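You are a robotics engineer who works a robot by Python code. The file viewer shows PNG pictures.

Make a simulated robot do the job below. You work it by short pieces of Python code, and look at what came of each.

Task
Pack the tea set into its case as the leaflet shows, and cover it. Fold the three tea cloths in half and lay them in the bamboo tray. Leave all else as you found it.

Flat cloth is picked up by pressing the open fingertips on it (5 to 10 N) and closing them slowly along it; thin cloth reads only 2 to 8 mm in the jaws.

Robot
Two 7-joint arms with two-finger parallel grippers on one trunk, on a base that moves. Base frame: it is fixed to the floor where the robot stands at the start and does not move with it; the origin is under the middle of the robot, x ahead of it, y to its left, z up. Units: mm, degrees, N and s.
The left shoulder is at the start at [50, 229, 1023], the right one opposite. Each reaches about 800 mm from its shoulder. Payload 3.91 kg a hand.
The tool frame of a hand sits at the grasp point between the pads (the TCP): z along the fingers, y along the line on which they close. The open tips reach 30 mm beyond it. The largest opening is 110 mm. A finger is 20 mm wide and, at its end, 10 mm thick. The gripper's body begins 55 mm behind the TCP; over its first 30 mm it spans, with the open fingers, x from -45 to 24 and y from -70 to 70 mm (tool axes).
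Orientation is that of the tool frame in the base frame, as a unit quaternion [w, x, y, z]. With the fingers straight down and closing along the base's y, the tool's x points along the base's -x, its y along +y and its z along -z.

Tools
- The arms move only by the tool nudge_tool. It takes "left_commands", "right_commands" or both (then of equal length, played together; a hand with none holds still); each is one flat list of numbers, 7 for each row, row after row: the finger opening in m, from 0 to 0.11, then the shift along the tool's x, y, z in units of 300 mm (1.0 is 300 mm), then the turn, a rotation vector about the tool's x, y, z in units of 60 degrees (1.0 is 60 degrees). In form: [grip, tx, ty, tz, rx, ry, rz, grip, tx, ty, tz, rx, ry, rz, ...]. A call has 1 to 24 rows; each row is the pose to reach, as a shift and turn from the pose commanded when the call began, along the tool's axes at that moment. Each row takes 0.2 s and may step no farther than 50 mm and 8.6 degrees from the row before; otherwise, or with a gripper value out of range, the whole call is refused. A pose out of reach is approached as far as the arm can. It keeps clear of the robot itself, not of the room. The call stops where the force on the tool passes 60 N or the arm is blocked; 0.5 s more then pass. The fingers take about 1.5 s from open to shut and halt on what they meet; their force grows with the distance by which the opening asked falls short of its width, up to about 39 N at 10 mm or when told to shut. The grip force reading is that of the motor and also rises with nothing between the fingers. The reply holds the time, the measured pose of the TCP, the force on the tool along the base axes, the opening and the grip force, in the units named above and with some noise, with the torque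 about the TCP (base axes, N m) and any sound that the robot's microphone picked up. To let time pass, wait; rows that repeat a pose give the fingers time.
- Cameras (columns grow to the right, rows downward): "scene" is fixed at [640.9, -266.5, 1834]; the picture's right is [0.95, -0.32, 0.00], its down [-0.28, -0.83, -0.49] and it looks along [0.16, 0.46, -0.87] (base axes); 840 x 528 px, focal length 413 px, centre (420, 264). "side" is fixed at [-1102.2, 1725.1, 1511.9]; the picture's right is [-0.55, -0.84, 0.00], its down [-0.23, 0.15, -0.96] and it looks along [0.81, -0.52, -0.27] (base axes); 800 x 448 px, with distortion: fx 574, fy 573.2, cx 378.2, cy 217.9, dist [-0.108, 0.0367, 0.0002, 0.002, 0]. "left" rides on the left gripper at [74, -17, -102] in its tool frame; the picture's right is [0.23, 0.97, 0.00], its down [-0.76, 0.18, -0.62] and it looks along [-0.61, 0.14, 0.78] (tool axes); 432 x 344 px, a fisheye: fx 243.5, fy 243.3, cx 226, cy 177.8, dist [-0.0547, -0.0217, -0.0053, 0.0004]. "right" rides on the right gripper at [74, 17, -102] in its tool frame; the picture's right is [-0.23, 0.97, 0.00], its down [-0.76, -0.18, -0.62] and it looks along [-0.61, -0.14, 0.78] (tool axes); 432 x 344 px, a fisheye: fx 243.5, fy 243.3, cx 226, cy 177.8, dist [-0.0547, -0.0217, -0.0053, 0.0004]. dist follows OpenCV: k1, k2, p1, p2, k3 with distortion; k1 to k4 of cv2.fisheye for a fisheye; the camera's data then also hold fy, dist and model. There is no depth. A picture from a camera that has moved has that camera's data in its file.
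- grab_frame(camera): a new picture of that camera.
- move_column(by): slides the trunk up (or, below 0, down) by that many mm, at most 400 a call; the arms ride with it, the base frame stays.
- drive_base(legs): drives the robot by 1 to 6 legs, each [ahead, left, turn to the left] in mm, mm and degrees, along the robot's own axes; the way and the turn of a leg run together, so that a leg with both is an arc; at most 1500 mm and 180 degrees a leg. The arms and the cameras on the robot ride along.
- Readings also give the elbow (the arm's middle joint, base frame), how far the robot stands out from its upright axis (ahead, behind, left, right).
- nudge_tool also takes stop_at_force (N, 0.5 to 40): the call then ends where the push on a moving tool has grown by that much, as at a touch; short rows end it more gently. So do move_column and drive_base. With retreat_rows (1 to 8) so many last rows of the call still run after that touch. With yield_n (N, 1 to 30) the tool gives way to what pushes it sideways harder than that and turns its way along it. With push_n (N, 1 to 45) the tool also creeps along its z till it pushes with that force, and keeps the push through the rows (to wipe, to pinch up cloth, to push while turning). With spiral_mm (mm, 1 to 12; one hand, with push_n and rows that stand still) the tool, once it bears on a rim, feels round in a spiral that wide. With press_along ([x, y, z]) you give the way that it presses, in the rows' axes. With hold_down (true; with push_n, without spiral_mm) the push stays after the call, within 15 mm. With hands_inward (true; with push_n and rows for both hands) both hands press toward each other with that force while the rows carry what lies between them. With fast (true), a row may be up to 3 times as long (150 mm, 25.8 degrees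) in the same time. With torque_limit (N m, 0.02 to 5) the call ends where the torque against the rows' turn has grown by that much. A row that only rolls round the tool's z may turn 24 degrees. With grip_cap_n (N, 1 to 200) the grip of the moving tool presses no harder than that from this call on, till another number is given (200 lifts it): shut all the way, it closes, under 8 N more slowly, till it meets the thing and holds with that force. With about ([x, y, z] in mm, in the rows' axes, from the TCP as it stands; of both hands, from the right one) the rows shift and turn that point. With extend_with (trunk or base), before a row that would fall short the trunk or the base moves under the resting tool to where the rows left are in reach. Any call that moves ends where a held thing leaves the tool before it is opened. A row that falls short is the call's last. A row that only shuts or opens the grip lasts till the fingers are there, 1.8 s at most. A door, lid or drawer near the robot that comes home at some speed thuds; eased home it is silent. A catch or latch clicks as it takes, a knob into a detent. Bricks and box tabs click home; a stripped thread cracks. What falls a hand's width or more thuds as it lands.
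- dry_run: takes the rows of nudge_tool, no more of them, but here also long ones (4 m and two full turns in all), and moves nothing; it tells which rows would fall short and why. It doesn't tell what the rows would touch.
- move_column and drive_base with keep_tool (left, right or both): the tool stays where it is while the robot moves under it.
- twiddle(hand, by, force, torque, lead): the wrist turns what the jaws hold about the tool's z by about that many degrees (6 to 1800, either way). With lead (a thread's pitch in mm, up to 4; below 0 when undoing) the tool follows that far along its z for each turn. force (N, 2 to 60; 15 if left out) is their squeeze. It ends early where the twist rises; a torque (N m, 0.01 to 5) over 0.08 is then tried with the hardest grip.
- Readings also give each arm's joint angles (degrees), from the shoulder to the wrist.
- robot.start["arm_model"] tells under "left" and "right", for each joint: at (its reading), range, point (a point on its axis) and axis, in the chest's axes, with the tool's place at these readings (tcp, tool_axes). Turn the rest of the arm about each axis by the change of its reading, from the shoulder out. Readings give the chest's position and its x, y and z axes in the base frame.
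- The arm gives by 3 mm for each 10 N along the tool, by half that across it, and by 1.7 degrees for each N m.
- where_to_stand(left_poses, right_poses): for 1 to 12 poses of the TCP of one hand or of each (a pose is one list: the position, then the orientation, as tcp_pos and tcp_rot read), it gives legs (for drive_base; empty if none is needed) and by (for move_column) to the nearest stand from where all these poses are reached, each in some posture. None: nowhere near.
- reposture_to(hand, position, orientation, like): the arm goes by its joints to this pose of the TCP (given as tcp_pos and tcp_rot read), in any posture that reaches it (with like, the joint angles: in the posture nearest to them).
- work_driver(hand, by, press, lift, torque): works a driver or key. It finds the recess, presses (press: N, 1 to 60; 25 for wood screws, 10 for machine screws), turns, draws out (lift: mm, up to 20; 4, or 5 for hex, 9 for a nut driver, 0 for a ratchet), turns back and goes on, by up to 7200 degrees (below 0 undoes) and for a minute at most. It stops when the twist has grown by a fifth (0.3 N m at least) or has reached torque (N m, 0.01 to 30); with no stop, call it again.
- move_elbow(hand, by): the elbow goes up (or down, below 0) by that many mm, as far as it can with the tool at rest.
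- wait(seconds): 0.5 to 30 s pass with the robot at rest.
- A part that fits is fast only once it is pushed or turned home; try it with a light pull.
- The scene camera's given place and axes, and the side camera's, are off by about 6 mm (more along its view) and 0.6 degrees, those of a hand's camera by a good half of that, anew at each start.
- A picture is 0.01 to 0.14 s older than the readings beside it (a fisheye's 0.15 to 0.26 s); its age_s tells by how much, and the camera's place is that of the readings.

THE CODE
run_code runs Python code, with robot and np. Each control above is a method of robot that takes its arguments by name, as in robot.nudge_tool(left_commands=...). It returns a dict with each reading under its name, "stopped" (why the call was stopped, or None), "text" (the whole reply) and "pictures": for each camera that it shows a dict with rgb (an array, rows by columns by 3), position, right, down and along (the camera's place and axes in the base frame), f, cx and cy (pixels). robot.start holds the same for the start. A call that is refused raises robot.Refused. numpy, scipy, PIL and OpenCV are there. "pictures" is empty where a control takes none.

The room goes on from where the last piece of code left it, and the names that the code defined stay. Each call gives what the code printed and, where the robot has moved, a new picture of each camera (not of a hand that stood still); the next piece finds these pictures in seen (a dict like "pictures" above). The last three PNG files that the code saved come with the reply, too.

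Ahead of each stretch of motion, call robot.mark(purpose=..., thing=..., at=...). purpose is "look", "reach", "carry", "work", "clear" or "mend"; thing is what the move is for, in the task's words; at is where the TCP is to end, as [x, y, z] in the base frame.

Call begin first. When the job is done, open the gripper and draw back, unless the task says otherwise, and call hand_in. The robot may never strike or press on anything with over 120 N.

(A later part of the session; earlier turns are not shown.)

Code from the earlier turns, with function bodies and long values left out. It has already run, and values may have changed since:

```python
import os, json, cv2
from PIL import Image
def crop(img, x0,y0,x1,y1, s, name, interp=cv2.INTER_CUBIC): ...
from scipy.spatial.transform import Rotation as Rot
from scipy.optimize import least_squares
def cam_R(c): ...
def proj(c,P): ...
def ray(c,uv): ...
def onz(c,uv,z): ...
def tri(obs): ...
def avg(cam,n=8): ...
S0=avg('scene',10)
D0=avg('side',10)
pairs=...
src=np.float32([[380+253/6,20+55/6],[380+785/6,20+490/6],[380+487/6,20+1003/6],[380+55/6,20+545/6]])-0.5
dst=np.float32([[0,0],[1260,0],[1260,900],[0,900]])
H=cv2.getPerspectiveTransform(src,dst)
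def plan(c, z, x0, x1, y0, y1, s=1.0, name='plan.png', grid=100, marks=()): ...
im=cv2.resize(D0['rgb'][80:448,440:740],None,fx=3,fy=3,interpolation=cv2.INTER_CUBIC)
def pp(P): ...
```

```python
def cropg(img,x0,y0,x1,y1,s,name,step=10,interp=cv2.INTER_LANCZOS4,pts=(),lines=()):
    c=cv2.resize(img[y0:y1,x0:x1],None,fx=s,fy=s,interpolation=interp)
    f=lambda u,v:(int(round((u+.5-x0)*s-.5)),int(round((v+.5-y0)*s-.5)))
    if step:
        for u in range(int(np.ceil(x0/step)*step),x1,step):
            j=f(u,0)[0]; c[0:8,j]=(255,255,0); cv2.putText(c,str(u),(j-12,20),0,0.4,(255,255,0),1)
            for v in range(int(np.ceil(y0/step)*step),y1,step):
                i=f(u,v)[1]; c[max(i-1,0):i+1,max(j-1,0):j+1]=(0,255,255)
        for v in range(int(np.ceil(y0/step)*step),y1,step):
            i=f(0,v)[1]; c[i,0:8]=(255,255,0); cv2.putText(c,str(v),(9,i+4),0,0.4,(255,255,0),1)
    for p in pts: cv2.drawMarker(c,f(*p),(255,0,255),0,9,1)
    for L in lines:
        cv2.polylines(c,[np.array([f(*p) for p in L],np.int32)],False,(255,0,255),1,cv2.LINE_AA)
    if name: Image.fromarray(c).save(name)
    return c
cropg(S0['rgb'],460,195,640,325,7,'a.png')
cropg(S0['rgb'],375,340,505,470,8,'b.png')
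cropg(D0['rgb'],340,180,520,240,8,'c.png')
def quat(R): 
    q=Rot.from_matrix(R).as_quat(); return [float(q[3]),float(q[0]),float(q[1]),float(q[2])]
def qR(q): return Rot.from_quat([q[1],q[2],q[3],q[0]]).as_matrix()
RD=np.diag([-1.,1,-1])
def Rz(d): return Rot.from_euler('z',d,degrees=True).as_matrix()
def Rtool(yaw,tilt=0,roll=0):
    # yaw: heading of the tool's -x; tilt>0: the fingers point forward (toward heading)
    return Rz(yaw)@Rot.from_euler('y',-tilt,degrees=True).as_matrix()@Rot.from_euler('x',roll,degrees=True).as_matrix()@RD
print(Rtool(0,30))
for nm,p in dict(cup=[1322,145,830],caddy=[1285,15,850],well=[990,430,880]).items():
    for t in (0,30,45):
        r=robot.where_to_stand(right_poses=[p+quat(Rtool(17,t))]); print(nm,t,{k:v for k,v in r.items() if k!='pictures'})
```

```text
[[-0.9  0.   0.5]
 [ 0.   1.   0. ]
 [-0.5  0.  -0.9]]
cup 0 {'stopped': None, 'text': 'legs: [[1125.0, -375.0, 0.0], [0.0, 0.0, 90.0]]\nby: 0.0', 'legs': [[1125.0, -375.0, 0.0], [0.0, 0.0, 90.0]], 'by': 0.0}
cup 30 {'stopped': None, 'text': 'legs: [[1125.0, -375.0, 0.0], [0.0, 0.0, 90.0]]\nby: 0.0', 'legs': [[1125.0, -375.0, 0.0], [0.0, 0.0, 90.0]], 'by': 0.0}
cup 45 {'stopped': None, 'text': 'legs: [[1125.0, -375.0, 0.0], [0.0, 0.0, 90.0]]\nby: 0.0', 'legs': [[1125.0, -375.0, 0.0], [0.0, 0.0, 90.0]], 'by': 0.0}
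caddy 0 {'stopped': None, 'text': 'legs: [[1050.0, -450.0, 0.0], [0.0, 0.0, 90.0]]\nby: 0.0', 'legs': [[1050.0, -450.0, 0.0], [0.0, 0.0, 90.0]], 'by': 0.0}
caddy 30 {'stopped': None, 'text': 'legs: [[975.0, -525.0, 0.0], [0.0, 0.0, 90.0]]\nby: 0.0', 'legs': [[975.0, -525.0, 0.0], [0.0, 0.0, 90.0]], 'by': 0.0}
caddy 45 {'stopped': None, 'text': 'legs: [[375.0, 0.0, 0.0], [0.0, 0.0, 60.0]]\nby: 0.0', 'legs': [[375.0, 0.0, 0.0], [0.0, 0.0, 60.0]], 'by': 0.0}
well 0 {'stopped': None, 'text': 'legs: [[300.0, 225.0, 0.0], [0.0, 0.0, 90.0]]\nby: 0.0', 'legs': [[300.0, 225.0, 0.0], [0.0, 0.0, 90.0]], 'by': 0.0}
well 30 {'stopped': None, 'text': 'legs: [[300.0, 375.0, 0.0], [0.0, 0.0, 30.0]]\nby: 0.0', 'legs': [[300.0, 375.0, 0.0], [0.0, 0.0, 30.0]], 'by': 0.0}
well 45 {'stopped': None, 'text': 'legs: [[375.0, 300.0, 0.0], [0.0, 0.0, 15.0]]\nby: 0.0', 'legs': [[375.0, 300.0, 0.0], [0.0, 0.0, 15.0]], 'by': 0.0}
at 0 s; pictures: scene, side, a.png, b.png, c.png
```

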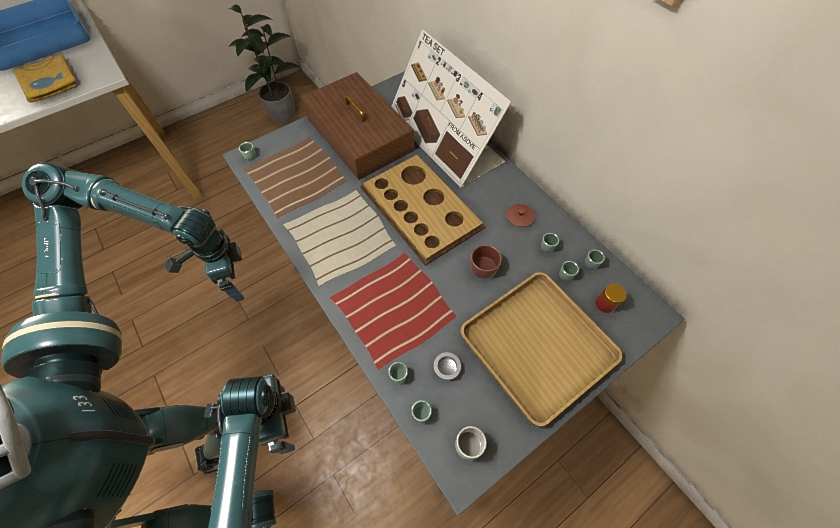

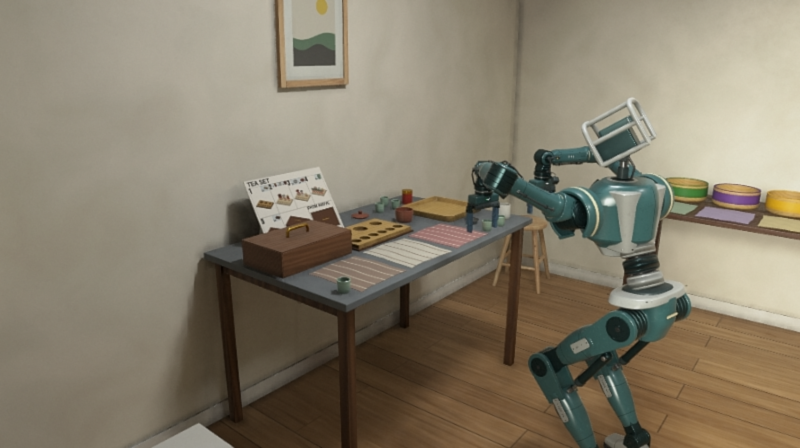

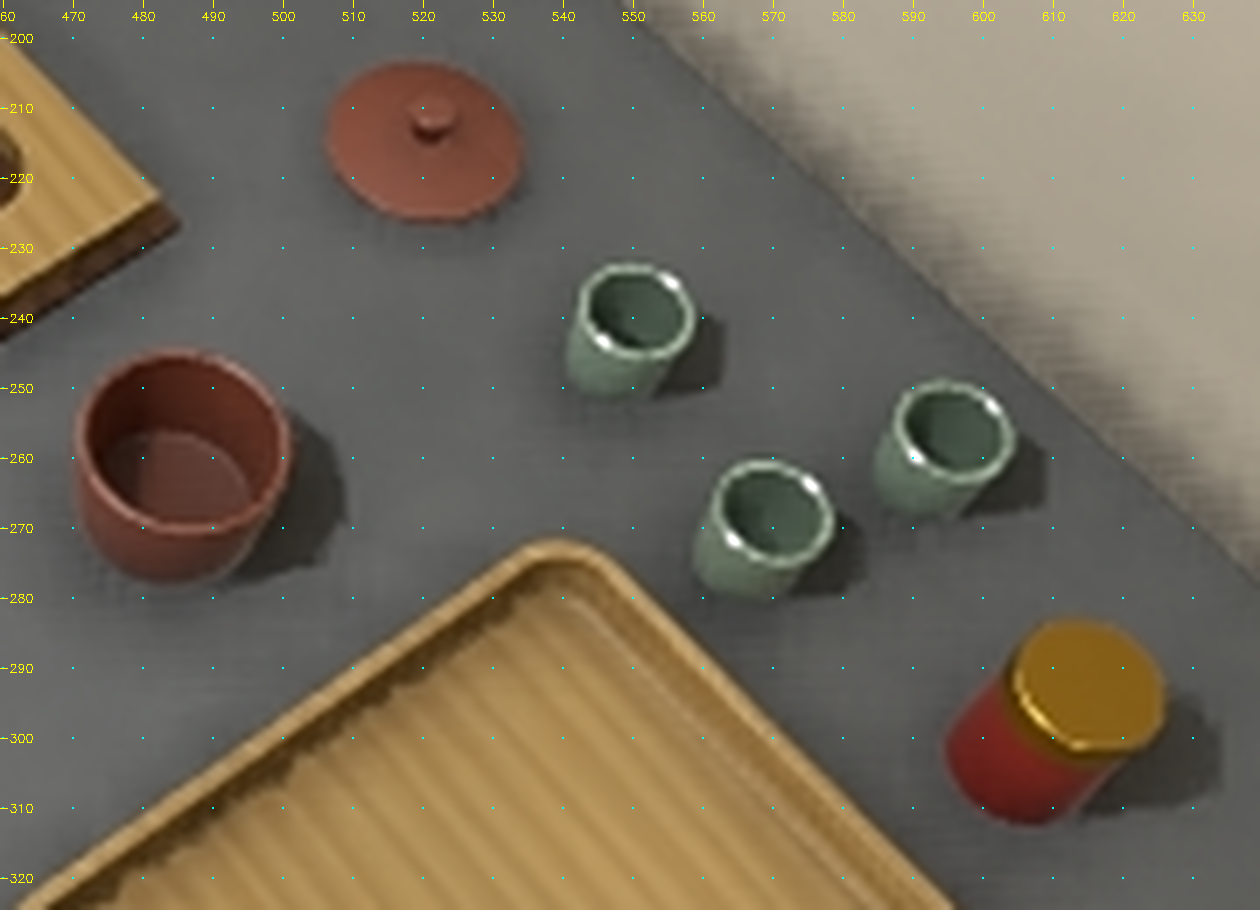

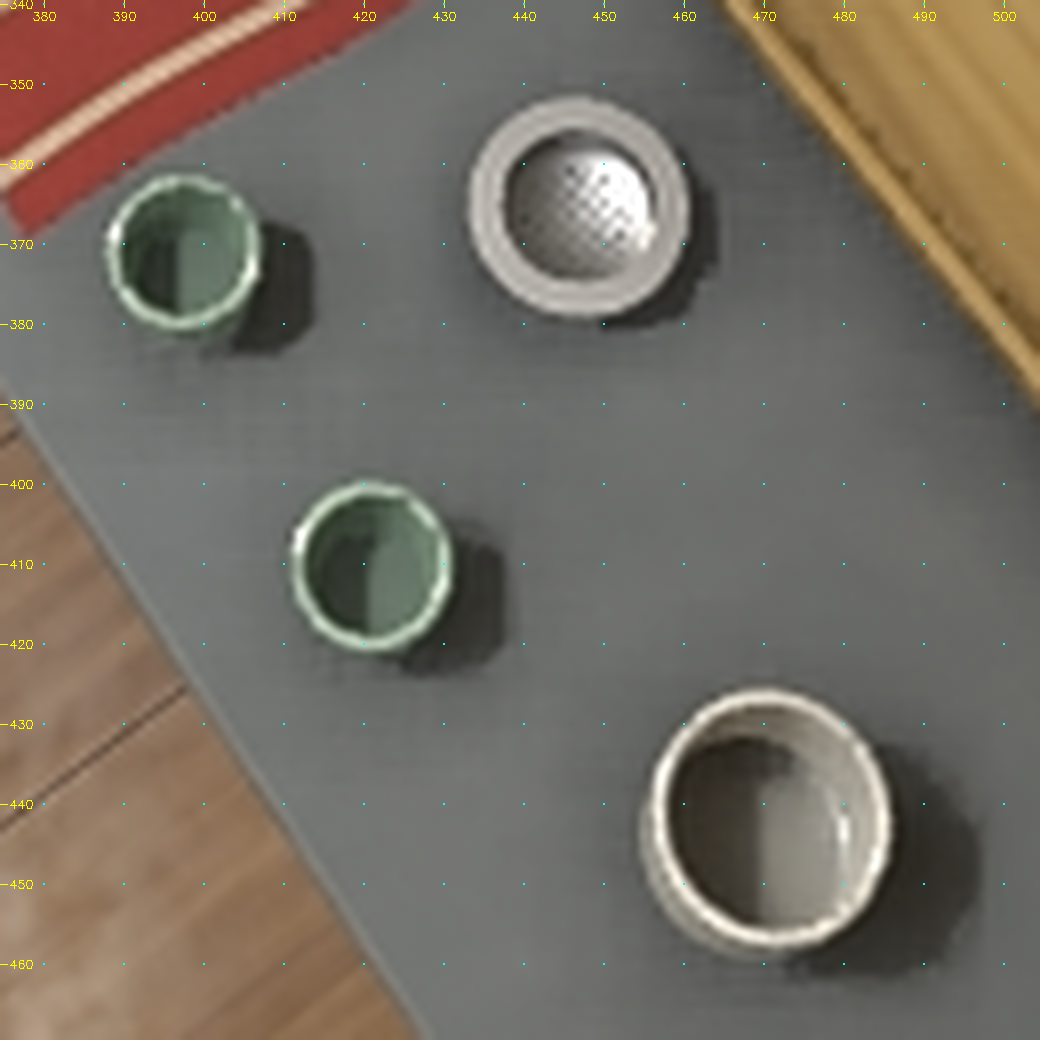

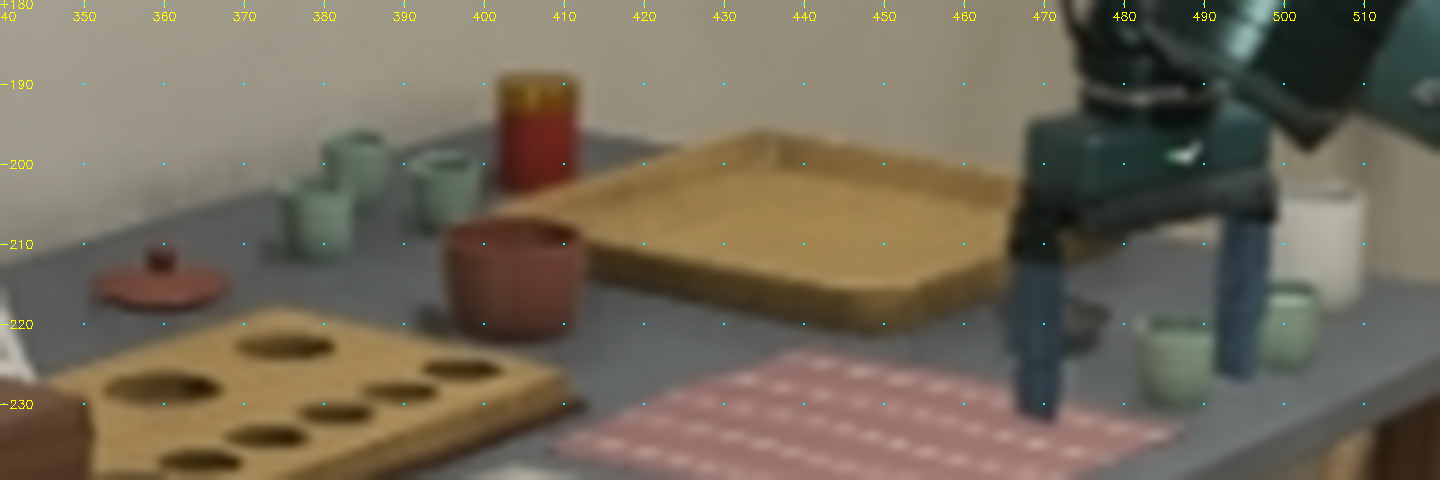

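```python
cropg(S0['rgb'],350,140,495,270,8,'a.png')
cropg(S0['rgb'],215,65,425,225,6,'b.png')
cropg(D0['rgb'],195,210,455,325,5,'c.png');
```

```text
at 0 s; pictures: a.png, b.png, c.png
```

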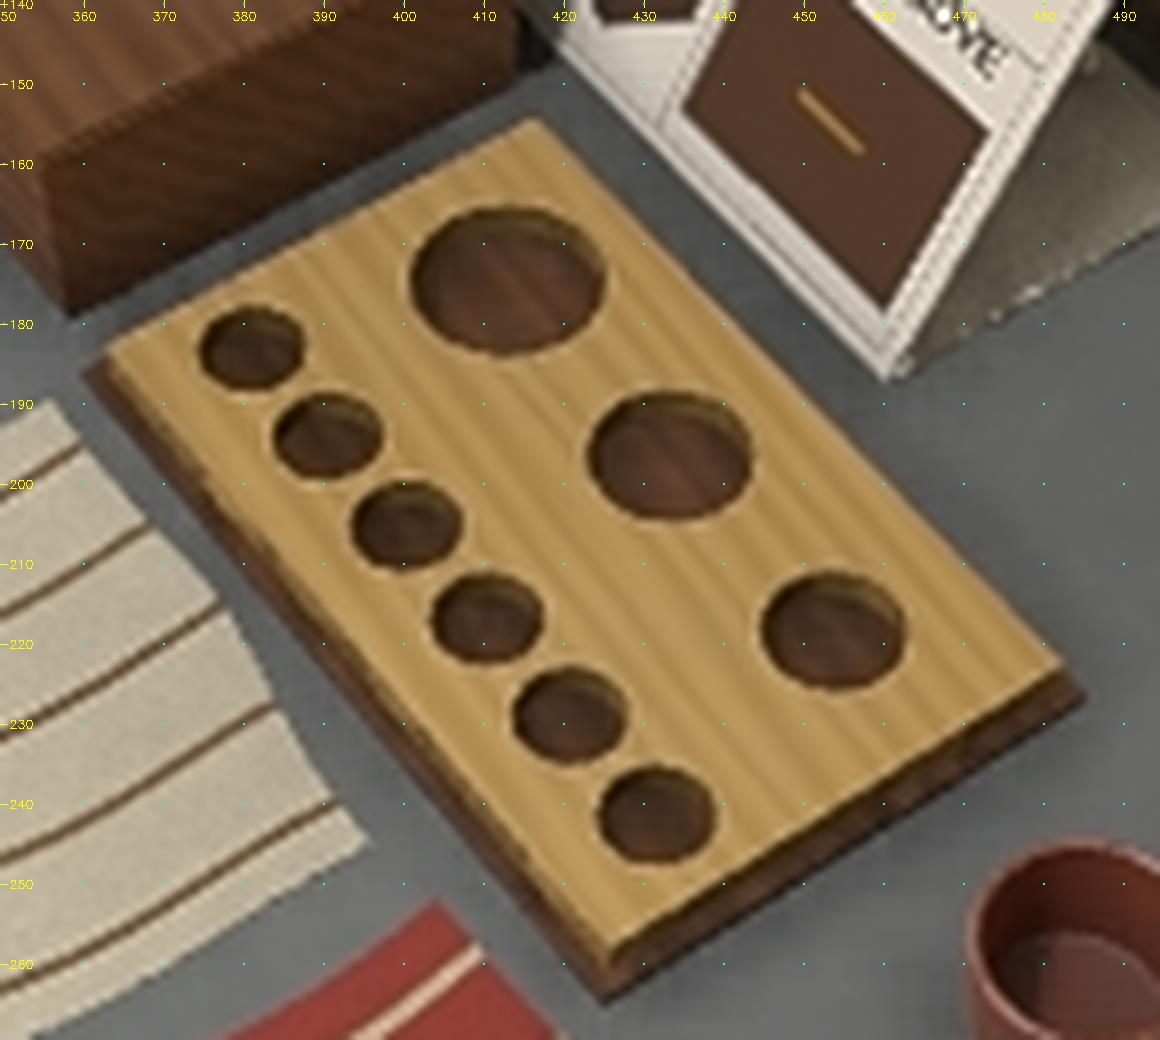

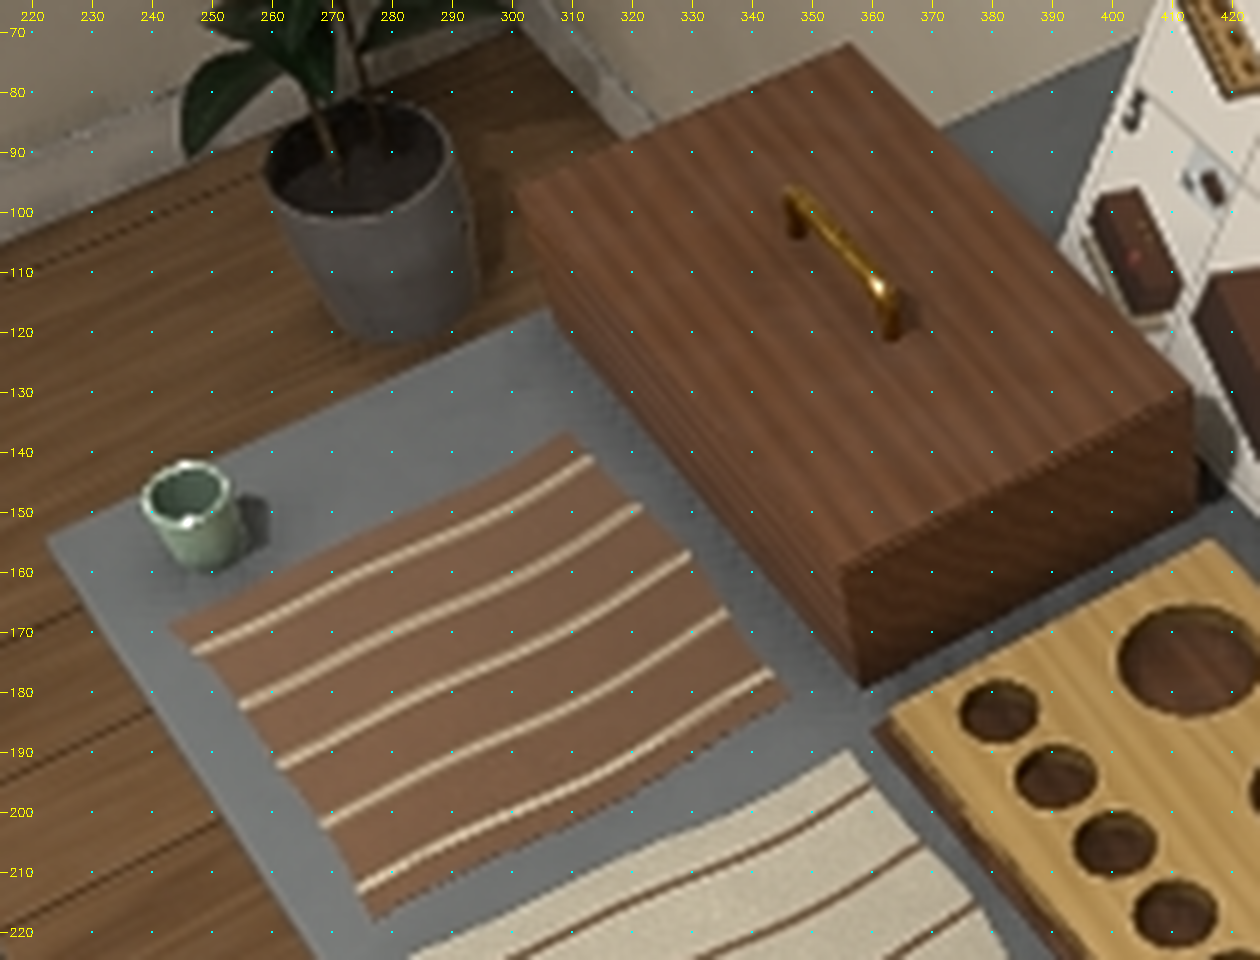

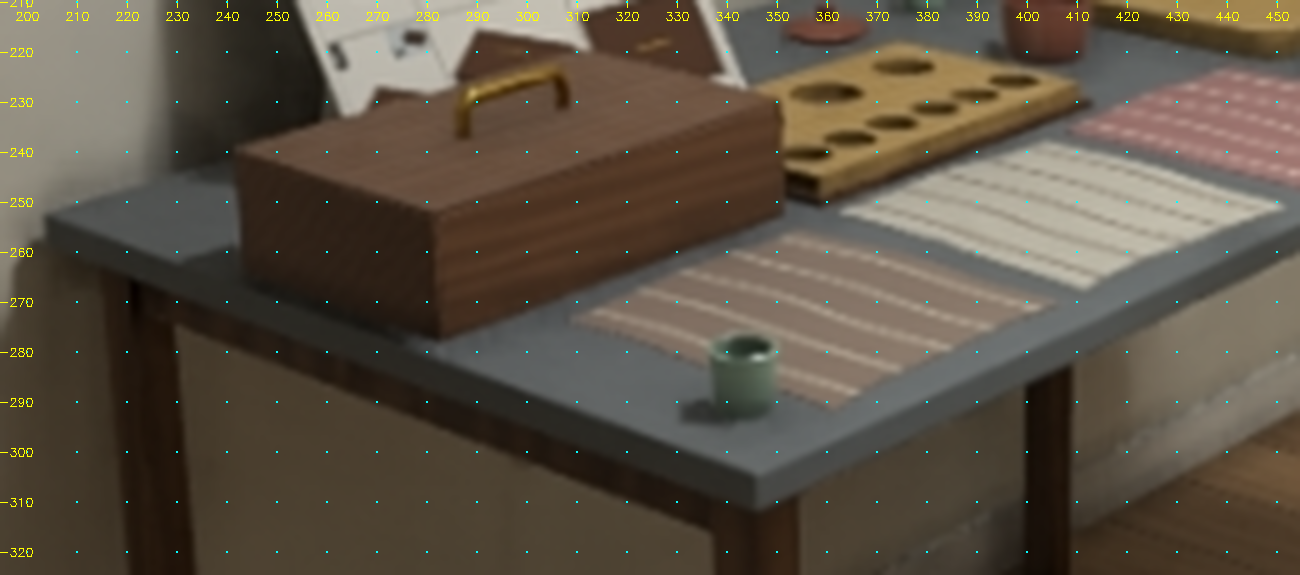

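```python
OBS={ # name: (scene, side, level group)
'FL':((222.3,154.5),(346,304.7),'t'),'FR':((457.5,514.7),(531.5,218.3),'t'),'BR':((684,319),(403,194.5),'t'),
'br1':((242.5,169),(361.3,291.3),'t'),'br2':((309.3,136.5),(308.8,273.3),'t'),'br3':((346.5,180.7),(352.5,255.3),'t'),'br4':((276.7,218.2),(405.3,270.4),'t'),
'wh1':((283,224),(412,267.7),'t'),'wh2':((355.7,189.2),(362.3,252),'t'),'wh3':((395.7,244.7),(403,237),'t'),
'rd3':((456.2,315.5),(438.5,222.8),'t'),'rd2':((404,252),(408.5,235.5),'t'),'rd4':((377.7,369.2),(487.3,233.3),'t'),
'cv1':((300.5,95.5),(281.7,252),'c'),'cv2':((356.2,71.8),(241.6,239.5),'c'),'cv4':((355,159.5),(350.7,229.8),'c'),'cv3':((413,129),(311,218.5),'c'),
'cvb4':((358,179.5),(351.3,252),'t'),
'hl':((346.5,96.8),(287.3,228),'h'),'hr':((363.3,114.3),(306.7,223),'h'),
'cupF':((245.8,147.2),(343.4,279),'u'),'cupA':((550.6,239.2),(379.3,202.5),'u'),'cupB':((569.8,268.0),(395.2,199.3),'u'),'cupC':((595.9,256.1),(384,196.8),'u'),
'cupD':((397.5,370.9),(486.7,220.3),'u'),'cupE':((421,410.3),(500,215.8),'u'),
'knob':((521.4,210.6),(359.5,211.2),None),'caddy':((615,292.5),(406.8,189.3),None),'pot':((485.7,257.8),(403.8,208.6),None),'pitcher':((470.7,441.7),(503.5,203.5),None),
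'wcad':((453.7,218.3),(375.2,222.9),'w'),'wpit':((433.2,196.5),(359.8,228),'w'),
'w6':((431.6,241.3),(397.2,225.7),'w'),'w5':((420.7,228.9),(389.5,228.5),'w'),'w4':((410.3,216.8),(381.5,231.2),'w'),'w3':((400.3,205.2),(373,234.1),'w'),'w2':((390.5,194),(364.5,237.1),'w'),
'k1':((362.7,183.4),(358.5,245),'w'),'k3':((482.3,222.2),(374.5,218),'w'),'k4':((425.7,258.2),(410,226),'w'),
'lTL':((421.7,28.7),(243.8,181),'l'),'lTR':((510.3,101.2),(319.2,166.3),'l'),
}
def pert(c,d):
    c=dict(c); R=cam_R(c); U,_,V=np.linalg.svd(R); R=U@V
    R=R@Rot.from_rotvec(np.radians(d[3:6])).as_matrix().T
    c['position']=np.array(c['position'])+d[:3]; c['right'],c['down'],c['along']=R; return c
names=list(OBS); X0=np.array([tri([(S0,OBS[n][0]),(D0,OBS[n][1])])[0] for n in names])
def res(p):
    s=pert(S0,p[:6]); d=pert(D0,p[6:12]); X=p[12:].reshape(-1,3); r=[]
    r+=list(((proj(s,X)-np.array([OBS[n][0] for n in names]))/0.5).ravel())
    r+=list(((proj(d,X)-np.array([OBS[n][1] for n in names]))/0.5).ravel())
    for g in 'tchuwl':
        z=np.array([X[i,2] for i,n in enumerate(names) if OBS[n][2]==g]); r+=list((z-z.mean())/0.7)
    r+=list(p[:3]/5)+list(p[3:6]/0.4)+list(p[6:9]/5)+list(p[9:12]/0.4)
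    # fingertips of the left hand seen by side / scene
    r+=list((proj(d,[[362.5,330.4+60,913.6],[362.5,330.4-60,913.6],[417.3,-37.3-60,918.9]])-np.array([[469.2,231.7],[494.2,226.7],[529.7,212.8]])).ravel()/1.2)
    r+=list((proj(s,[[362.5,330.4-60,913.6],[417.3,-37.3-60,918.9]])-np.array([[239.5,298.8],[292.5,448]])).ravel()/2)
    return np.array(r)
sol=least_squares(res,np.r_[np.zeros(12),X0.ravel()],loss='soft_l1')
print(np.round(sol.x[:12],2).tolist(), np.sqrt(np.mean(sol.fun**2)), sol.fun[-10:])
S1=pert(S0,sol.x[:6]); D1=pert(D0,sol.x[6:12]); X=dict(zip(names,sol.x[12:].reshape(-1,3)))
O=X['FR'].copy(); eb=X['FL']-X['FR']; eb[2]=0; eb/=np.linalg.norm(eb); ea=np.array([eb[1],-eb[0],0]); TH=np.degrees(np.arctan2(ea[1],ea[0])); O[2]=0
def T(P): P=np.array(P,float); return np.stack([(P-O)@ea,(P-O)@eb,P[...,2]],-1)
def B(a,b,z): return O+a*ea+b*eb+np.array([0,0,z])
print(O,TH)
for n in names: print(n,X[n],T(X[n]))
```

```text
[2.41, 3.85, -4.65, -0.03, 0.39, 0.09, 0.59, 3.13, 2.38, -0.1, -0.18, -0.03] 1.1977233632760922 [-0.8  0.7 -1.2  0.5 15.5 -3.2  1.5  0.1 -0.7 -0.6]
[ 701.7 -323.     0. ] 16.981614646899423
FL [322.3 919.4 781.2] [  -0.  1299.   781.2]
FR [ 701.7 -323.   781.5] [  0.    0.  781.5]
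BR [1442.3  -97.8  781.4] [774.1  -0.9 781.4]
br1 [380.5 828.5 781.7] [  29.1 1195.1  781.7]
br2 [620.6 900.6 781.8] [ 279.8 1194.   781.8]
br3 [698.4 669.6 781.6] [286.8 950.3 781.6]
br4 [457.1 593.4 781.5] [ 33.8 947.9 781.5]
wh1 [470.4 560.7 781.7] [ 37.  912.7 781.7]
wh2 [716.1 620.2 781.7] [289.3 897.9 781.7]
wh3 [777.5 378.3 781.8] [277.4 648.6 781.8]
rd3 [866.7 109.8 781.7] [284.2 365.8 781.7]
rd2 [792.1 344.5 781.8] [281.5 612.  781.8]
rd4 [624.8  37.5 781.7] [ 31.8 367.2 781.7]
cv1 [631.8 995.  876. ] [ 318.1 1280.9  876. ]
cv2 [ 844.6 1059.9  875.8] [ 540.6 1280.9  875.8]
cv4 [737.1 656.9 875.6] [320.1 926.9 875.6]
cv3 [947.3 722.5 876. ] [540.3 928.1 876. ]
cvb4 [734.1 658.  781.8] [317.5 928.8 781.8]
hl [776.7 904.3 907.1] [ 430.2 1151.9  907.1]
hr [808.2 808.  906.8] [ 432.2 1050.6  906.8]
cupF [413.1 876.1 825.4] [  74.2 1231.1  825.4]
cupA [1197.4  224.5  825.6] [634.  378.9 825.6]
cupB [1203.8  123.3  825.6] [610.6 280.2 825.6]
cupC [1291.1  133.5  825.5] [697.1 264.4 825.5]
cupD [669.6   5.  825.6] [ 65.1 323.1 825.6]
cupE [ 694.1 -100.1  825.6] [ 57.8 215.4 825.6]
knob [1171.6  354.8  807.1] [647.4 511.  807.1]
caddy [1262.9    9.9  854.2] [634.  154.5 854.2]
pot [992.5 221.6 839.4] [437.2 436.  839.4]
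pitcher [ 774.3 -201.2  852.3] [105.1  95.3 852.3]
wcad [967.5 396.8 804.4] [464.5 610.8 804.4]
wpit [936.9 495.4 804.3] [464.  714.  804.3]
w6 [876.8 340.9 804.4] [361.4 583.8 804.4]
w5 [860.7 392.6 804.4] [361.1 638.  804.4]
w4 [845.  444.4 804.4] [361.2 692.1 804.4]
w3 [829.6 496.4 804.4] [361.7 746.3 804.4]
w2 [813.6 548.1 804.4] [361.4 800.4 804.4]
k1 [742.2 619.1 804.1] [314.  889.2 804.1]
k3 [1042.9  354.7  804.4] [524.3 548.5 804.4]
k4 [842.4 293.7 804.3] [314.8 548.8 804.3]
lTL [1058.5  961.2 1045.7] [ 716.4 1124.  1045.7]
lTR [1181.2  560.1 1045.7] [ 716.6  704.6 1045.7]
at 0 s; pictures: none, as the robot has not moved
```

```python
from scipy.spatial.transform import Slerp
from scipy.interpolate import CubicSpline, PchipInterpolator
AM=robot.start['arm_model']; ZT=781.0
def fk(h,q):
    m=AM[h]; R=np.eye(3); t=np.zeros(3); pts=[]
    for i in range(7):
        p=np.array(m['point'][i]); ax=np.array(m['axis'][i]); ax=ax/np.linalg.norm(ax)
        pts.append(R@p+t)
        Ri=Rot.from_rotvec(ax*np.radians(q[i]-m['at'][i])).as_matrix()
        t=t+R@(p-Ri@p); R=R@Ri
    return R@np.array(m['tcp'])+t, R@np.array(m['tool_axes']).T, pts
def TR(head,tilt=0,top=True,roll=0):
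    # head: way the fingers lean, in table frame; top: camera on the far side
    R=Rtool(TH+head,tilt,roll)
    return R@np.diag([-1.,-1,1]) if top else R
def rel(P,R,stand,cur=None):
    # the same pose as seen from the present stand
    a,b,phi=stand; cur=cur or (0,0,0)
    M=Rz(cur[2]-(TH+phi)); return M@(np.array(P)-B(a,b,0))+np.array([cur[0],cur[1],0]), M@R
ST=dict(robot.start)
def cur(h): return np.array(ST[h+'_tcp_pos'],float), qR(ST[h+'_tcp_rot'])
def row(P0,R0,P,R,g):
    return [float(g)/1000]+list(map(float,R0.T@(np.array(P)-P0)/300))+list(map(float,np.degrees(Rot.from_matrix(R0.T@R).as_rotvec())/60))
def dry(h,poses,g=80):
    P0,R0=cur(h); rows=[]
    for P,R in poses: rows+=row(P0,R0,P,R,g)
    return robot.dry_run(**{h+'_commands':rows})['text']
SF=(-150,570,30)
cand=dict(cad0=(B(560,200,950),TR(60,20)),caddy=(B(634,154,845),TR(-15,32)),cadw=(B(464,611,850),TR(70,32)),pit=(B(105,95,850),TR(90,15)),pitw=(B(464,714,860),TR(90,15)),
 pot=(B(437,436,835),TR(60,20)),potw=(B(464,823,845),TR(70,20)),stra=(B(170,268,815),TR(90,15)),straw=(B(464,714,880),TR(90,15)),lid=(B(647,511,815),TR(10,25)),lidw=(B(464,823,880),TR(60,25)),
 C=(B(697,264,820),TR(-10,38)),Cw=(B(361,584,828),TR(90,38)))
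poses=[(B(300,500,950)*1,TR(130,0))]+list(cand.values())
print(dry('right',[rel(P,R,SF) for P,R in poses]))
for st in [(-150,570,30),(-120,570,28),(-150,570,43),(-100,570,13)]:
    a,b,phi=st; c=B(a,b,0); M=Rz(TH+phi)
    rp=[list(map(float,c+M@np.array([50+590*np.cos(np.radians(k)),-229+590*np.sin(np.radians(k)),850])))+quat(Rz(TH+phi)@RD) for k in (-70,-30,10)]
    lp=[list(map(float,c+M@np.array([50+590*np.cos(np.radians(k)),229+590*np.sin(np.radians(k)),850])))+quat(Rz(TH+phi)@RD) for k in (70,30,-10)]
    r=robot.where_to_stand(left_poses=lp,right_poses=rp); L=r.get('legs')
    print(st,r['text'].replace('\n',' '), T([L[0][0]-4,L[0][1]+2.7,0]) if L else None)
```

```text
Traceback (most recent call last):
  File "code8", line 33, in <module>
    print(dry('right',[rel(P,R,SF) for P,R in poses]))
          ~~~^^^^^^^^^^^^^^^^^^^^^^^^^^^^^^^^^^^^^^^^
  File "code8", line 27, in dry
    return robot.dry_run(**{h+'_commands':rows})['text']
           ~~~~~~~~~~~~~^^^^^^^^^^^^^^^^^^^^^^^^
Refused: row 10 goes too far
at 0 s; pictures: scene, side
```

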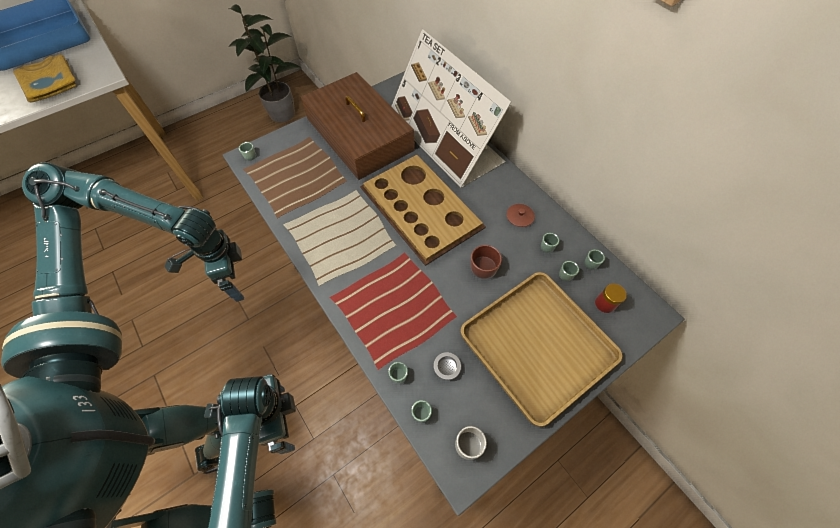

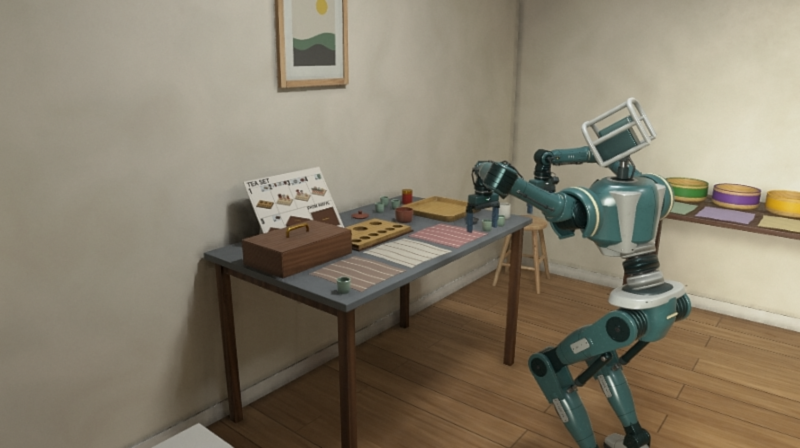

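```python
pre=[(B(300,500,950)*1,TR(130,0)),cand['cad0']]
for ks in (['caddy','cadw','pit','pitw','pot','potw'],['stra','straw','lid','lidw'],['C','Cw']):
    print(ks,dry('right',[rel(P,R,SF) for P,R in pre+[cand[k] for k in ks]]))
for st in [(-150,570,28),(-120,570,28),(-150,570,43),(-100,570,13),(-150,650,-2)]:
    a,b,phi=st; c=B(a,b,0); M=Rz(TH+phi)
    rp=[list(map(float,c+M@np.array([50+580*np.cos(np.radians(k)),-229+580*np.sin(np.radians(k)),850])))+quat(Rz(TH+phi)@RD) for k in (-70,-30,10)]
    lp=[list(map(float,c+M@np.array([50+580*np.cos(np.radians(k)),229+580*np.sin(np.radians(k)),850])))+quat(Rz(TH+phi)@RD) for k in (70,30,-10)]
    r=robot.where_to_stand(left_poses=lp,right_poses=rp); L=r.get('legs')
    print(st,r['text'].replace('\n',' '), T([L[0][0]-4,L[0][1]+2.7,0]) if L else None)
```

```text
['caddy', 'cadw', 'pit', 'pitw', 'pot', 'potw'] right hand would fall short: row 3, 4, 5, 6, 7, 8 (row 3: joint 4 at its end (1 is at the shoulder); short by 125.0 mm and 260.0 degrees; another posture of the arm reaches the last pose; with extend_with the robot looks for a place from which the rows are in reach)
['stra', 'straw', 'lid', 'lidw'] right hand would fall short: row 5, 6 (row 5: joint 7 at its end (1 is at the shoulder); short by 160.0 mm and 159.0 degrees; another posture of the arm reaches the last pose; with extend_with the robot looks for a place from which the rows are in reach)
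['C', 'Cw'] right hand would fall short: row 3, 4 (row 3: the arm is stretched; short by 182.0 mm and 266.0 degrees; another posture of the arm reaches the last pose; with extend_with the robot looks for a place from which the rows are in reach)
(-150, 570, 28) legs: None by: None None
(-120, 570, 28) legs: None by: None None
(-150, 570, 43) legs: None by: None None
(-100, 570, 13) legs: None by: None None
(-150, 650, -2) legs: None by: None None
at 0 s; pictures: scene, side
```

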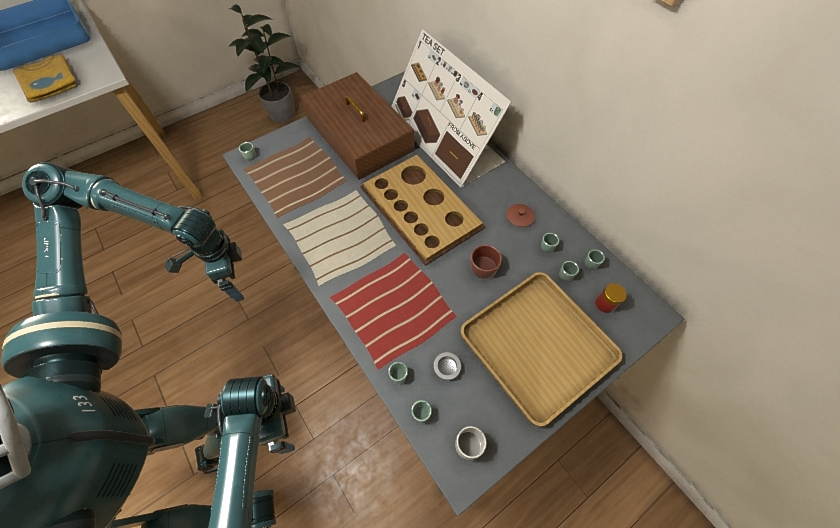

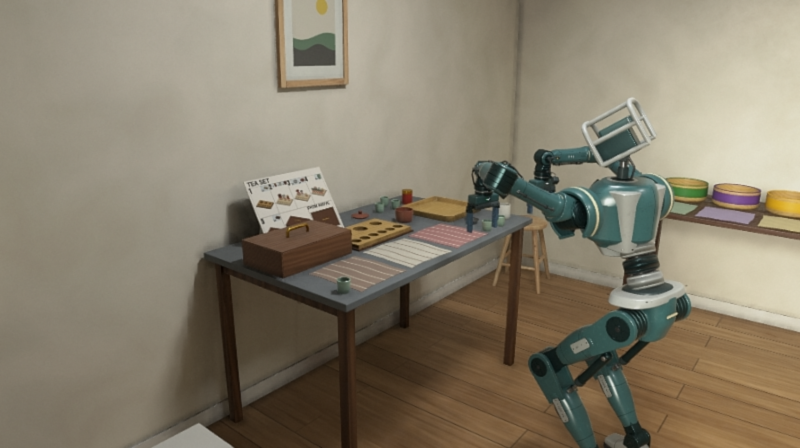

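```python
def rows_of(P0,R0,poses,gs):
    out=[]; prev=np.zeros(3)
    for (P,R),g in zip(poses,gs):
        rv=np.degrees(Rot.from_matrix(R0.T@R).as_rotvec()); n=np.linalg.norm(rv)
        if n>1e-6:
            alt=rv*(n-360)/n
            if np.linalg.norm(alt-prev)<np.linalg.norm(rv-prev): rv=alt
        prev=rv
        out+=[float(g)/1000]+list(map(float,R0.T@(np.array(P)-P0)/300))+list(map(float,rv/60))
    return out
def dry(h,poses,g=80):
    P0,R0=cur(h)
    return robot.dry_run(**{h+'_commands':rows_of(P0,R0,poses,[g]*len(poses))})['text']
for ks in (['caddy','cadw','pit','pitw','pot','potw'],['stra','straw','lid','lidw'],['C','Cw']):
    print(ks,dry('right',[rel(P,R,SF) for P,R in pre+[cand[k] for k in ks]]))
for (gx,gy,hd) in [(375,225,45),(375,150,45),(450,150,45),(375,225,60),(375,150,60),(375,300,15),(375,375,15),(375,300,30),(300,375,45),(300,450,45),(450,75,45)]:
    c=np.array([gx-4,gy+2.7,0]); M=Rz(hd)
    rp=[list(map(float,c+M@np.array([50+555*np.cos(np.radians(k)),-229+555*np.sin(np.radians(k)),900])))+quat(M@RD) for k in (-60,-20,20)]
    lp=[list(map(float,c+M@np.array([50+555*np.cos(np.radians(k)),229+555*np.sin(np.radians(k)),900])))+quat(M@RD) for k in (60,20,-20)]
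    r=robot.where_to_stand(left_poses=lp,right_poses=rp); L=r.get('legs')
    print((gx,gy,hd),T(c),r['text'].replace('\n',' '), T([L[0][0]-4,L[0][1]+2.7,0]) if L else None)
```

```text
['caddy', 'cadw', 'pit', 'pitw', 'pot', 'potw'] right hand would fall short: row 5, 6 (row 5: joint 2 at its end (1 is at the shoulder); short by 146.0 mm and 6.0 degrees; another posture of the arm reaches the last pose; with extend_with the robot looks for a place from which the rows are in reach)
['stra', 'straw', 'lid', 'lidw'] every row is in reach
['C', 'Cw'] every row is in reach
(375, 225, 45) [-155.4  623.3    0. ] legs: None by: None None
(375, 150, 45) [-177.3  551.6    0. ] legs: None by: None None
(450, 150, 45) [-105.6  529.7    0. ] legs: None by: None None
(375, 225, 60) [-155.4  623.3    0. ] legs: None by: None None
(375, 150, 60) [-177.3  551.6    0. ] legs: None by: None None
(375, 300, 15) [-133.5  695.     0. ] legs: [[375.0, 300.0, 0.0], [0.0, 0.0, 15.0]] by: 100.0 [-133.5  695.     0. ]
(375, 375, 15) [-111.6  766.7    0. ] legs: None by: None None
(375, 300, 30) [-133.5  695.     0. ] legs: None by: None None
(300, 375, 45) [-183.3  788.7    0. ] legs: None by: None None
(300, 450, 45) [-161.4  860.4    0. ] legs: None by: None None
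(450, 75, 45) [-127.5  457.9    0. ] legs: None by: None None
at 0 s; pictures: scene, side
```

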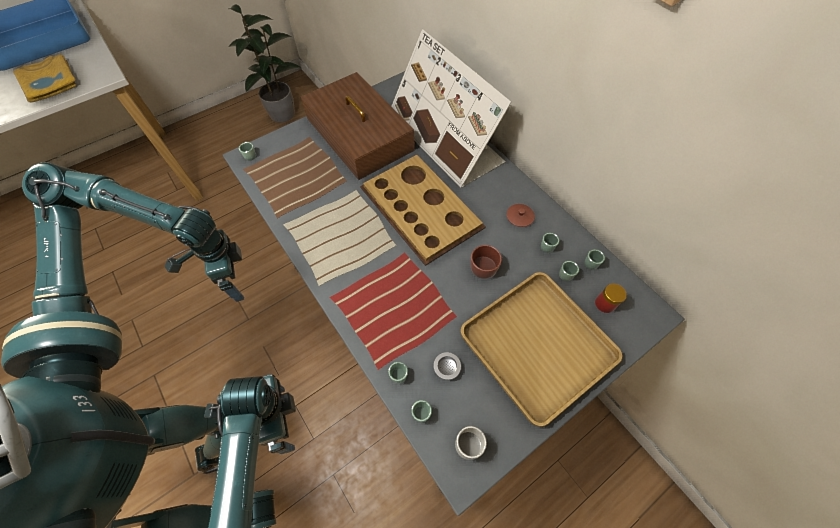

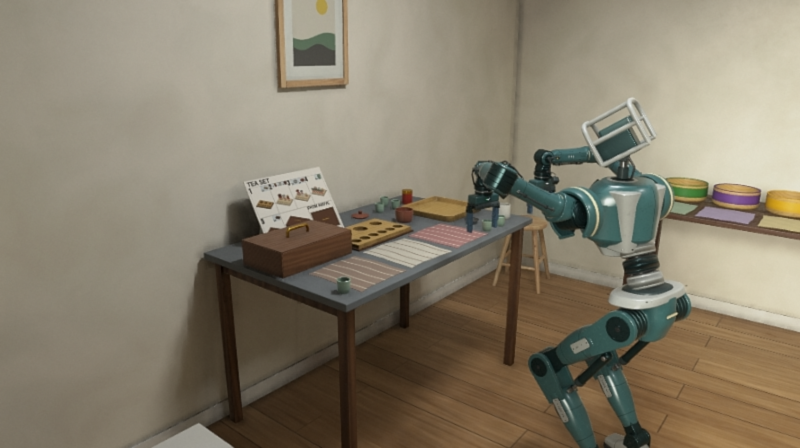

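```python
import time
def okstand(gx,gy,hd,z=900):
    c=np.array([gx-4,gy+2.7,0]); M=Rz(hd)
    rp=[list(map(float,c+M@np.array([50+560*np.cos(np.radians(k)),-229+560*np.sin(np.radians(k)),z])))+quat(M@RD) for k in (-60,20)]
    lp=[list(map(float,c+M@np.array([50+560*np.cos(np.radians(k)),229+560*np.sin(np.radians(k)),z])))+quat(M@RD) for k in (60,-20)]
    r=robot.where_to_stand(left_poses=lp,right_poses=rp); L=r.get('legs')
    return L, r.get('by')
t0=time.time()
for hd in (30,45,60,75):
    for gx,gy in [(375,225),(375,150),(300,375),(375,75),(300,300),(300,225),(300,150),(225,300)]:
        L,by=okstand(gx,gy,hd)
        print(hd-17,T([gx-4,gy+2.7,0])[:2],(gx,gy),L,by)
        if L and L[0][0]==gx and L[0][1]==gy: break
print(time.time()-t0)
```

```text
13 [-155.4  623.3] (375, 225) None None
13 [-177.3  551.6] (375, 150) [[375.0, 150.0, 0.0], [0.0, 0.0, 30.0]] 100.0
28 [-155.4  623.3] (375, 225) None None
28 [-177.3  551.6] (375, 150) None None
28 [-183.3  788.7] (300, 375) None None
28 [-199.2  479.8] (375, 75) None None
28 [-205.2  716.9] (300, 300) None None
28 [-227.1  645.2] (300, 225) None None
28 [-249.   573.5] (300, 150) None None
28 [-277.   738.8] (225, 300) [[300.0, 450.0, 0.0], [0.0, 0.0, 30.0]] 0.0
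43 [-155.4  623.3] (375, 225) None None
43 [-177.3  551.6] (375, 150) None None
43 [-183.3  788.7] (300, 375) None None
43 [-199.2  479.8] (375, 75) None None
43 [-205.2  716.9] (300, 300) None None
43 [-227.1  645.2] (300, 225) [[300.0, 225.0, 0.0], [0.0, 0.0, 60.0]] 100.0
58 [-155.4  623.3] (375, 225) None None
58 [-177.3  551.6] (375, 150) None None
58 [-183.3  788.7] (300, 375) None None
58 [-199.2  479.8] (375, 75) None None
58 [-205.2  716.9] (300, 300) None None
58 [-227.1  645.2] (300, 225) None None
58 [-249.   573.5] (300, 150) [[300.0, 225.0, 0.0], [0.0, 0.0, 60.0]] 100.0
58 [-277.   738.8] (225, 300) [[225.0, 450.0, 0.0], [0.0, 0.0, 60.0]] 0.0
6.038752794265747
at 0 s; pictures: scene, side
```

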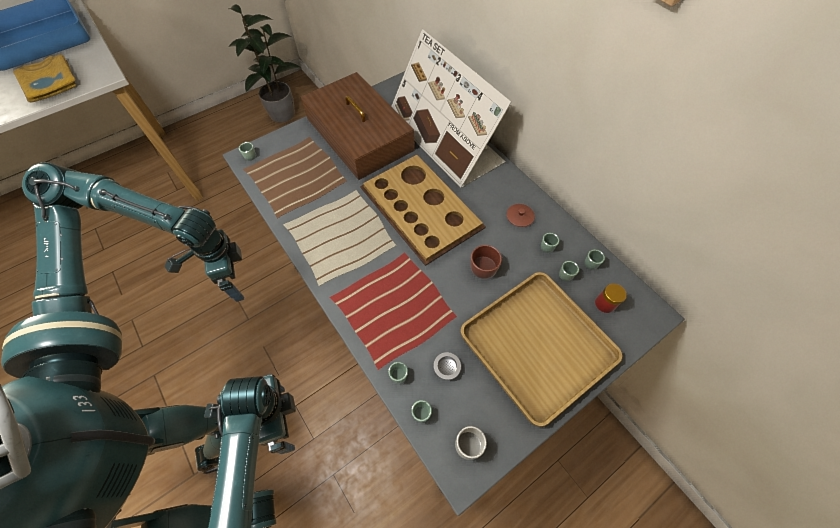

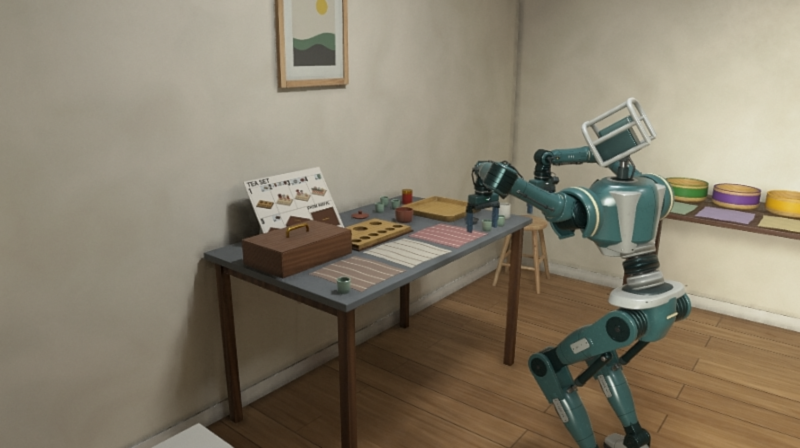

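```python
def G(a,b,z,head,tilt,ext=18,top=True):
    R=TR(head,tilt,top); return B(a,b,z)-ext*R[:,2],R
SF=(-192,523,30)
pre=[(B(250,560,950),TR(130,0)),(B(450,350,950),TR(50,20))]
seqs={
'caddy,pit':[G(634,154,930,-15,32),G(634,154,828,-15,32),G(550,400,930,30,32),G(464,611,836,60,32),G(300,350,950,60,12),G(105,95,930,30,12),G(105,95,830,30,12),G(300,400,930,50,12),G(464,714,900,60,12),G(464,714,838,60,12)],
'pit90':[G(464,611,900,60,32),G(300,350,950,80,12),G(105,95,930,90,12),G(105,95,830,90,12),G(300,400,930,70,12),G(464,714,838,60,12)],
'pot,str':[G(437,436,820,45,30),G(464,823,920,55,30),G(464,823,828,55,30),G(300,450,930,60,15),G(170,268,900,60,12),G(170,268,800,60,12),G(464,714,920,60,12),G(464,714,865,60,12)],
'lid':[G(647,511,880,13,33),G(647,511,803,13,33),G(464,823,920,50,33),G(464,823,865,50,33)],
'cups':[G(611,280,817,-5,20),G(361,692,825,90,20),G(634,379,817,3,25),G(361,638,825,90,25),G(697,264,900,-7,44),G(697,264,817,-7,44),G(500,450,900,40,44),G(361,584,825,90,44)]}
for k,s in seqs.items():
    try: print(k,dry('right',[rel(P,R,SF) for P,R in pre+s]))
    except Exception as e: print(k,e)
```

```text
caddy,pit right hand would fall short: row 8, 9, 10 (row 8: joint 2, 6 at its end (1 is at the shoulder); short by 32.0 mm and 3.0 degrees; another posture of the arm reaches the last pose; with extend_with the robot looks for a place from which the rows are in reach)
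pit90 right hand would fall short: row 5, 6, 7 (row 5: joint 2, 6 at its end (1 is at the shoulder); short by 11.0 mm and 0.0 degrees; another posture of the arm reaches the last pose; with extend_with the robot looks for a place from which the rows are in reach)
pot,str right hand would fall short: row 8, 9 (row 8: joint 4 at its end (1 is at the shoulder); short by 78.0 mm and 0.0 degrees; another posture of the arm reaches the last pose; with extend_with the robot looks for a place from which the rows are in reach)
lid every row is in reach
cups every row is in reach
at 0 s; pictures: scene, side
```

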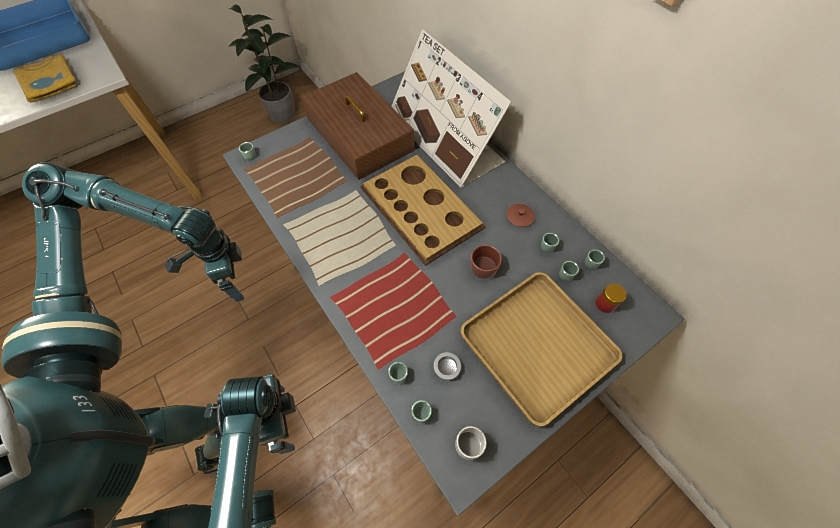

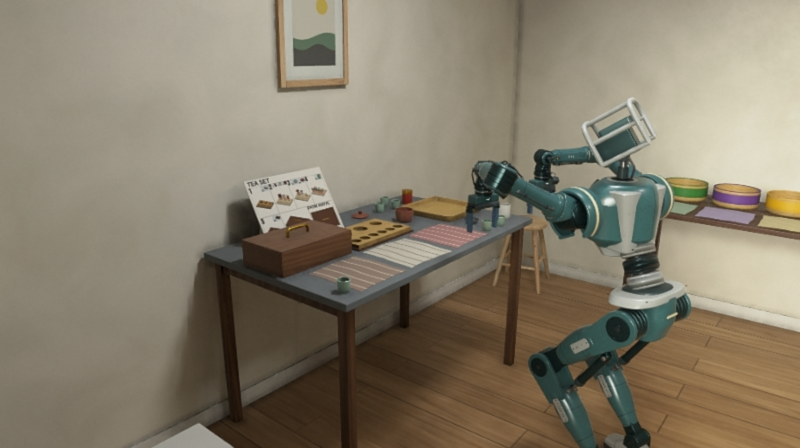

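```python
SN=(-150,525,8)
pre=[(B(230,400,950),TR(140,8))]
seqs={
'pit,cad':[G(105,95,900,95,22),G(105,95,830,95,22),G(105,110,900,95,22),G(300,400,930,70,22),G(464,714,900,50,22),G(464,714,838,50,22),G(464,714,900,50,22),G(550,400,930,15,32),G(634,154,900,-12,38),G(634,154,828,-12,38),G(550,400,930,20,38),G(464,611,836,50,38)],
'str':[G(464,611,900,50,38),G(300,400,930,80,22),G(170,268,880,110,22),G(170,268,800,110,22),G(300,450,920,80,22),G(464,714,920,50,22),G(464,714,865,50,22)],
'str2':[G(464,611,900,50,38),G(300,400,930,80,22),G(170,268,880,90,22),G(170,268,800,90,22),G(300,450,920,80,22),G(464,714,920,50,22),G(464,714,865,50,22)],
}
for k,s in seqs.items():
    try: print(k,dry('right',[rel(P,R,SN) for P,R in pre+s]))
    except Exception as e: print(k,e)
s=[G(437,436,900,-28,18,top=False),G(437,436,820,-28,18,top=False),G(437,436,880,-28,18,top=False),G(464,823,880,0,18,top=False),G(464,823,828,0,18,top=False)]
print(dry('left',[rel(P,R,SN) for P,R in s]))
SF=(-218,490,48)
pre=[(B(250,560,950),TR(150,0)),(B(450,450,950),TR(70,20))]
for s in ([G(647,511,880,10,24),G(647,511,803,10,24),G(464,823,920,45,24),G(464,823,865,45,24)],[G(611,280,817,-10,15),G(361,692,825,90,15),G(634,379,817,0,18),G(361,638,825,90,18),G(697,264,900,-9,40),G(697,264,817,-9,40),G(500,450,900,40,40),G(361,584,825,90,40)]):
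    print(dry('right',[rel(P,R,SF) for P,R in pre+s]))
```

```text
pit,cad every row is in reach
str every row is in reach
str2 every row is in reach
left hand would fall short: row 1, 2, 3, 4, 5 (row 1: joint 1, 2 at its end (1 is at the shoulder); short by 288.0 mm and 21.0 degrees; another posture of the arm reaches the last pose; with extend_with the robot looks for a place from which the rows are in reach)
every row is in reach
every row is in reach
at 0 s; pictures: scene, side
```

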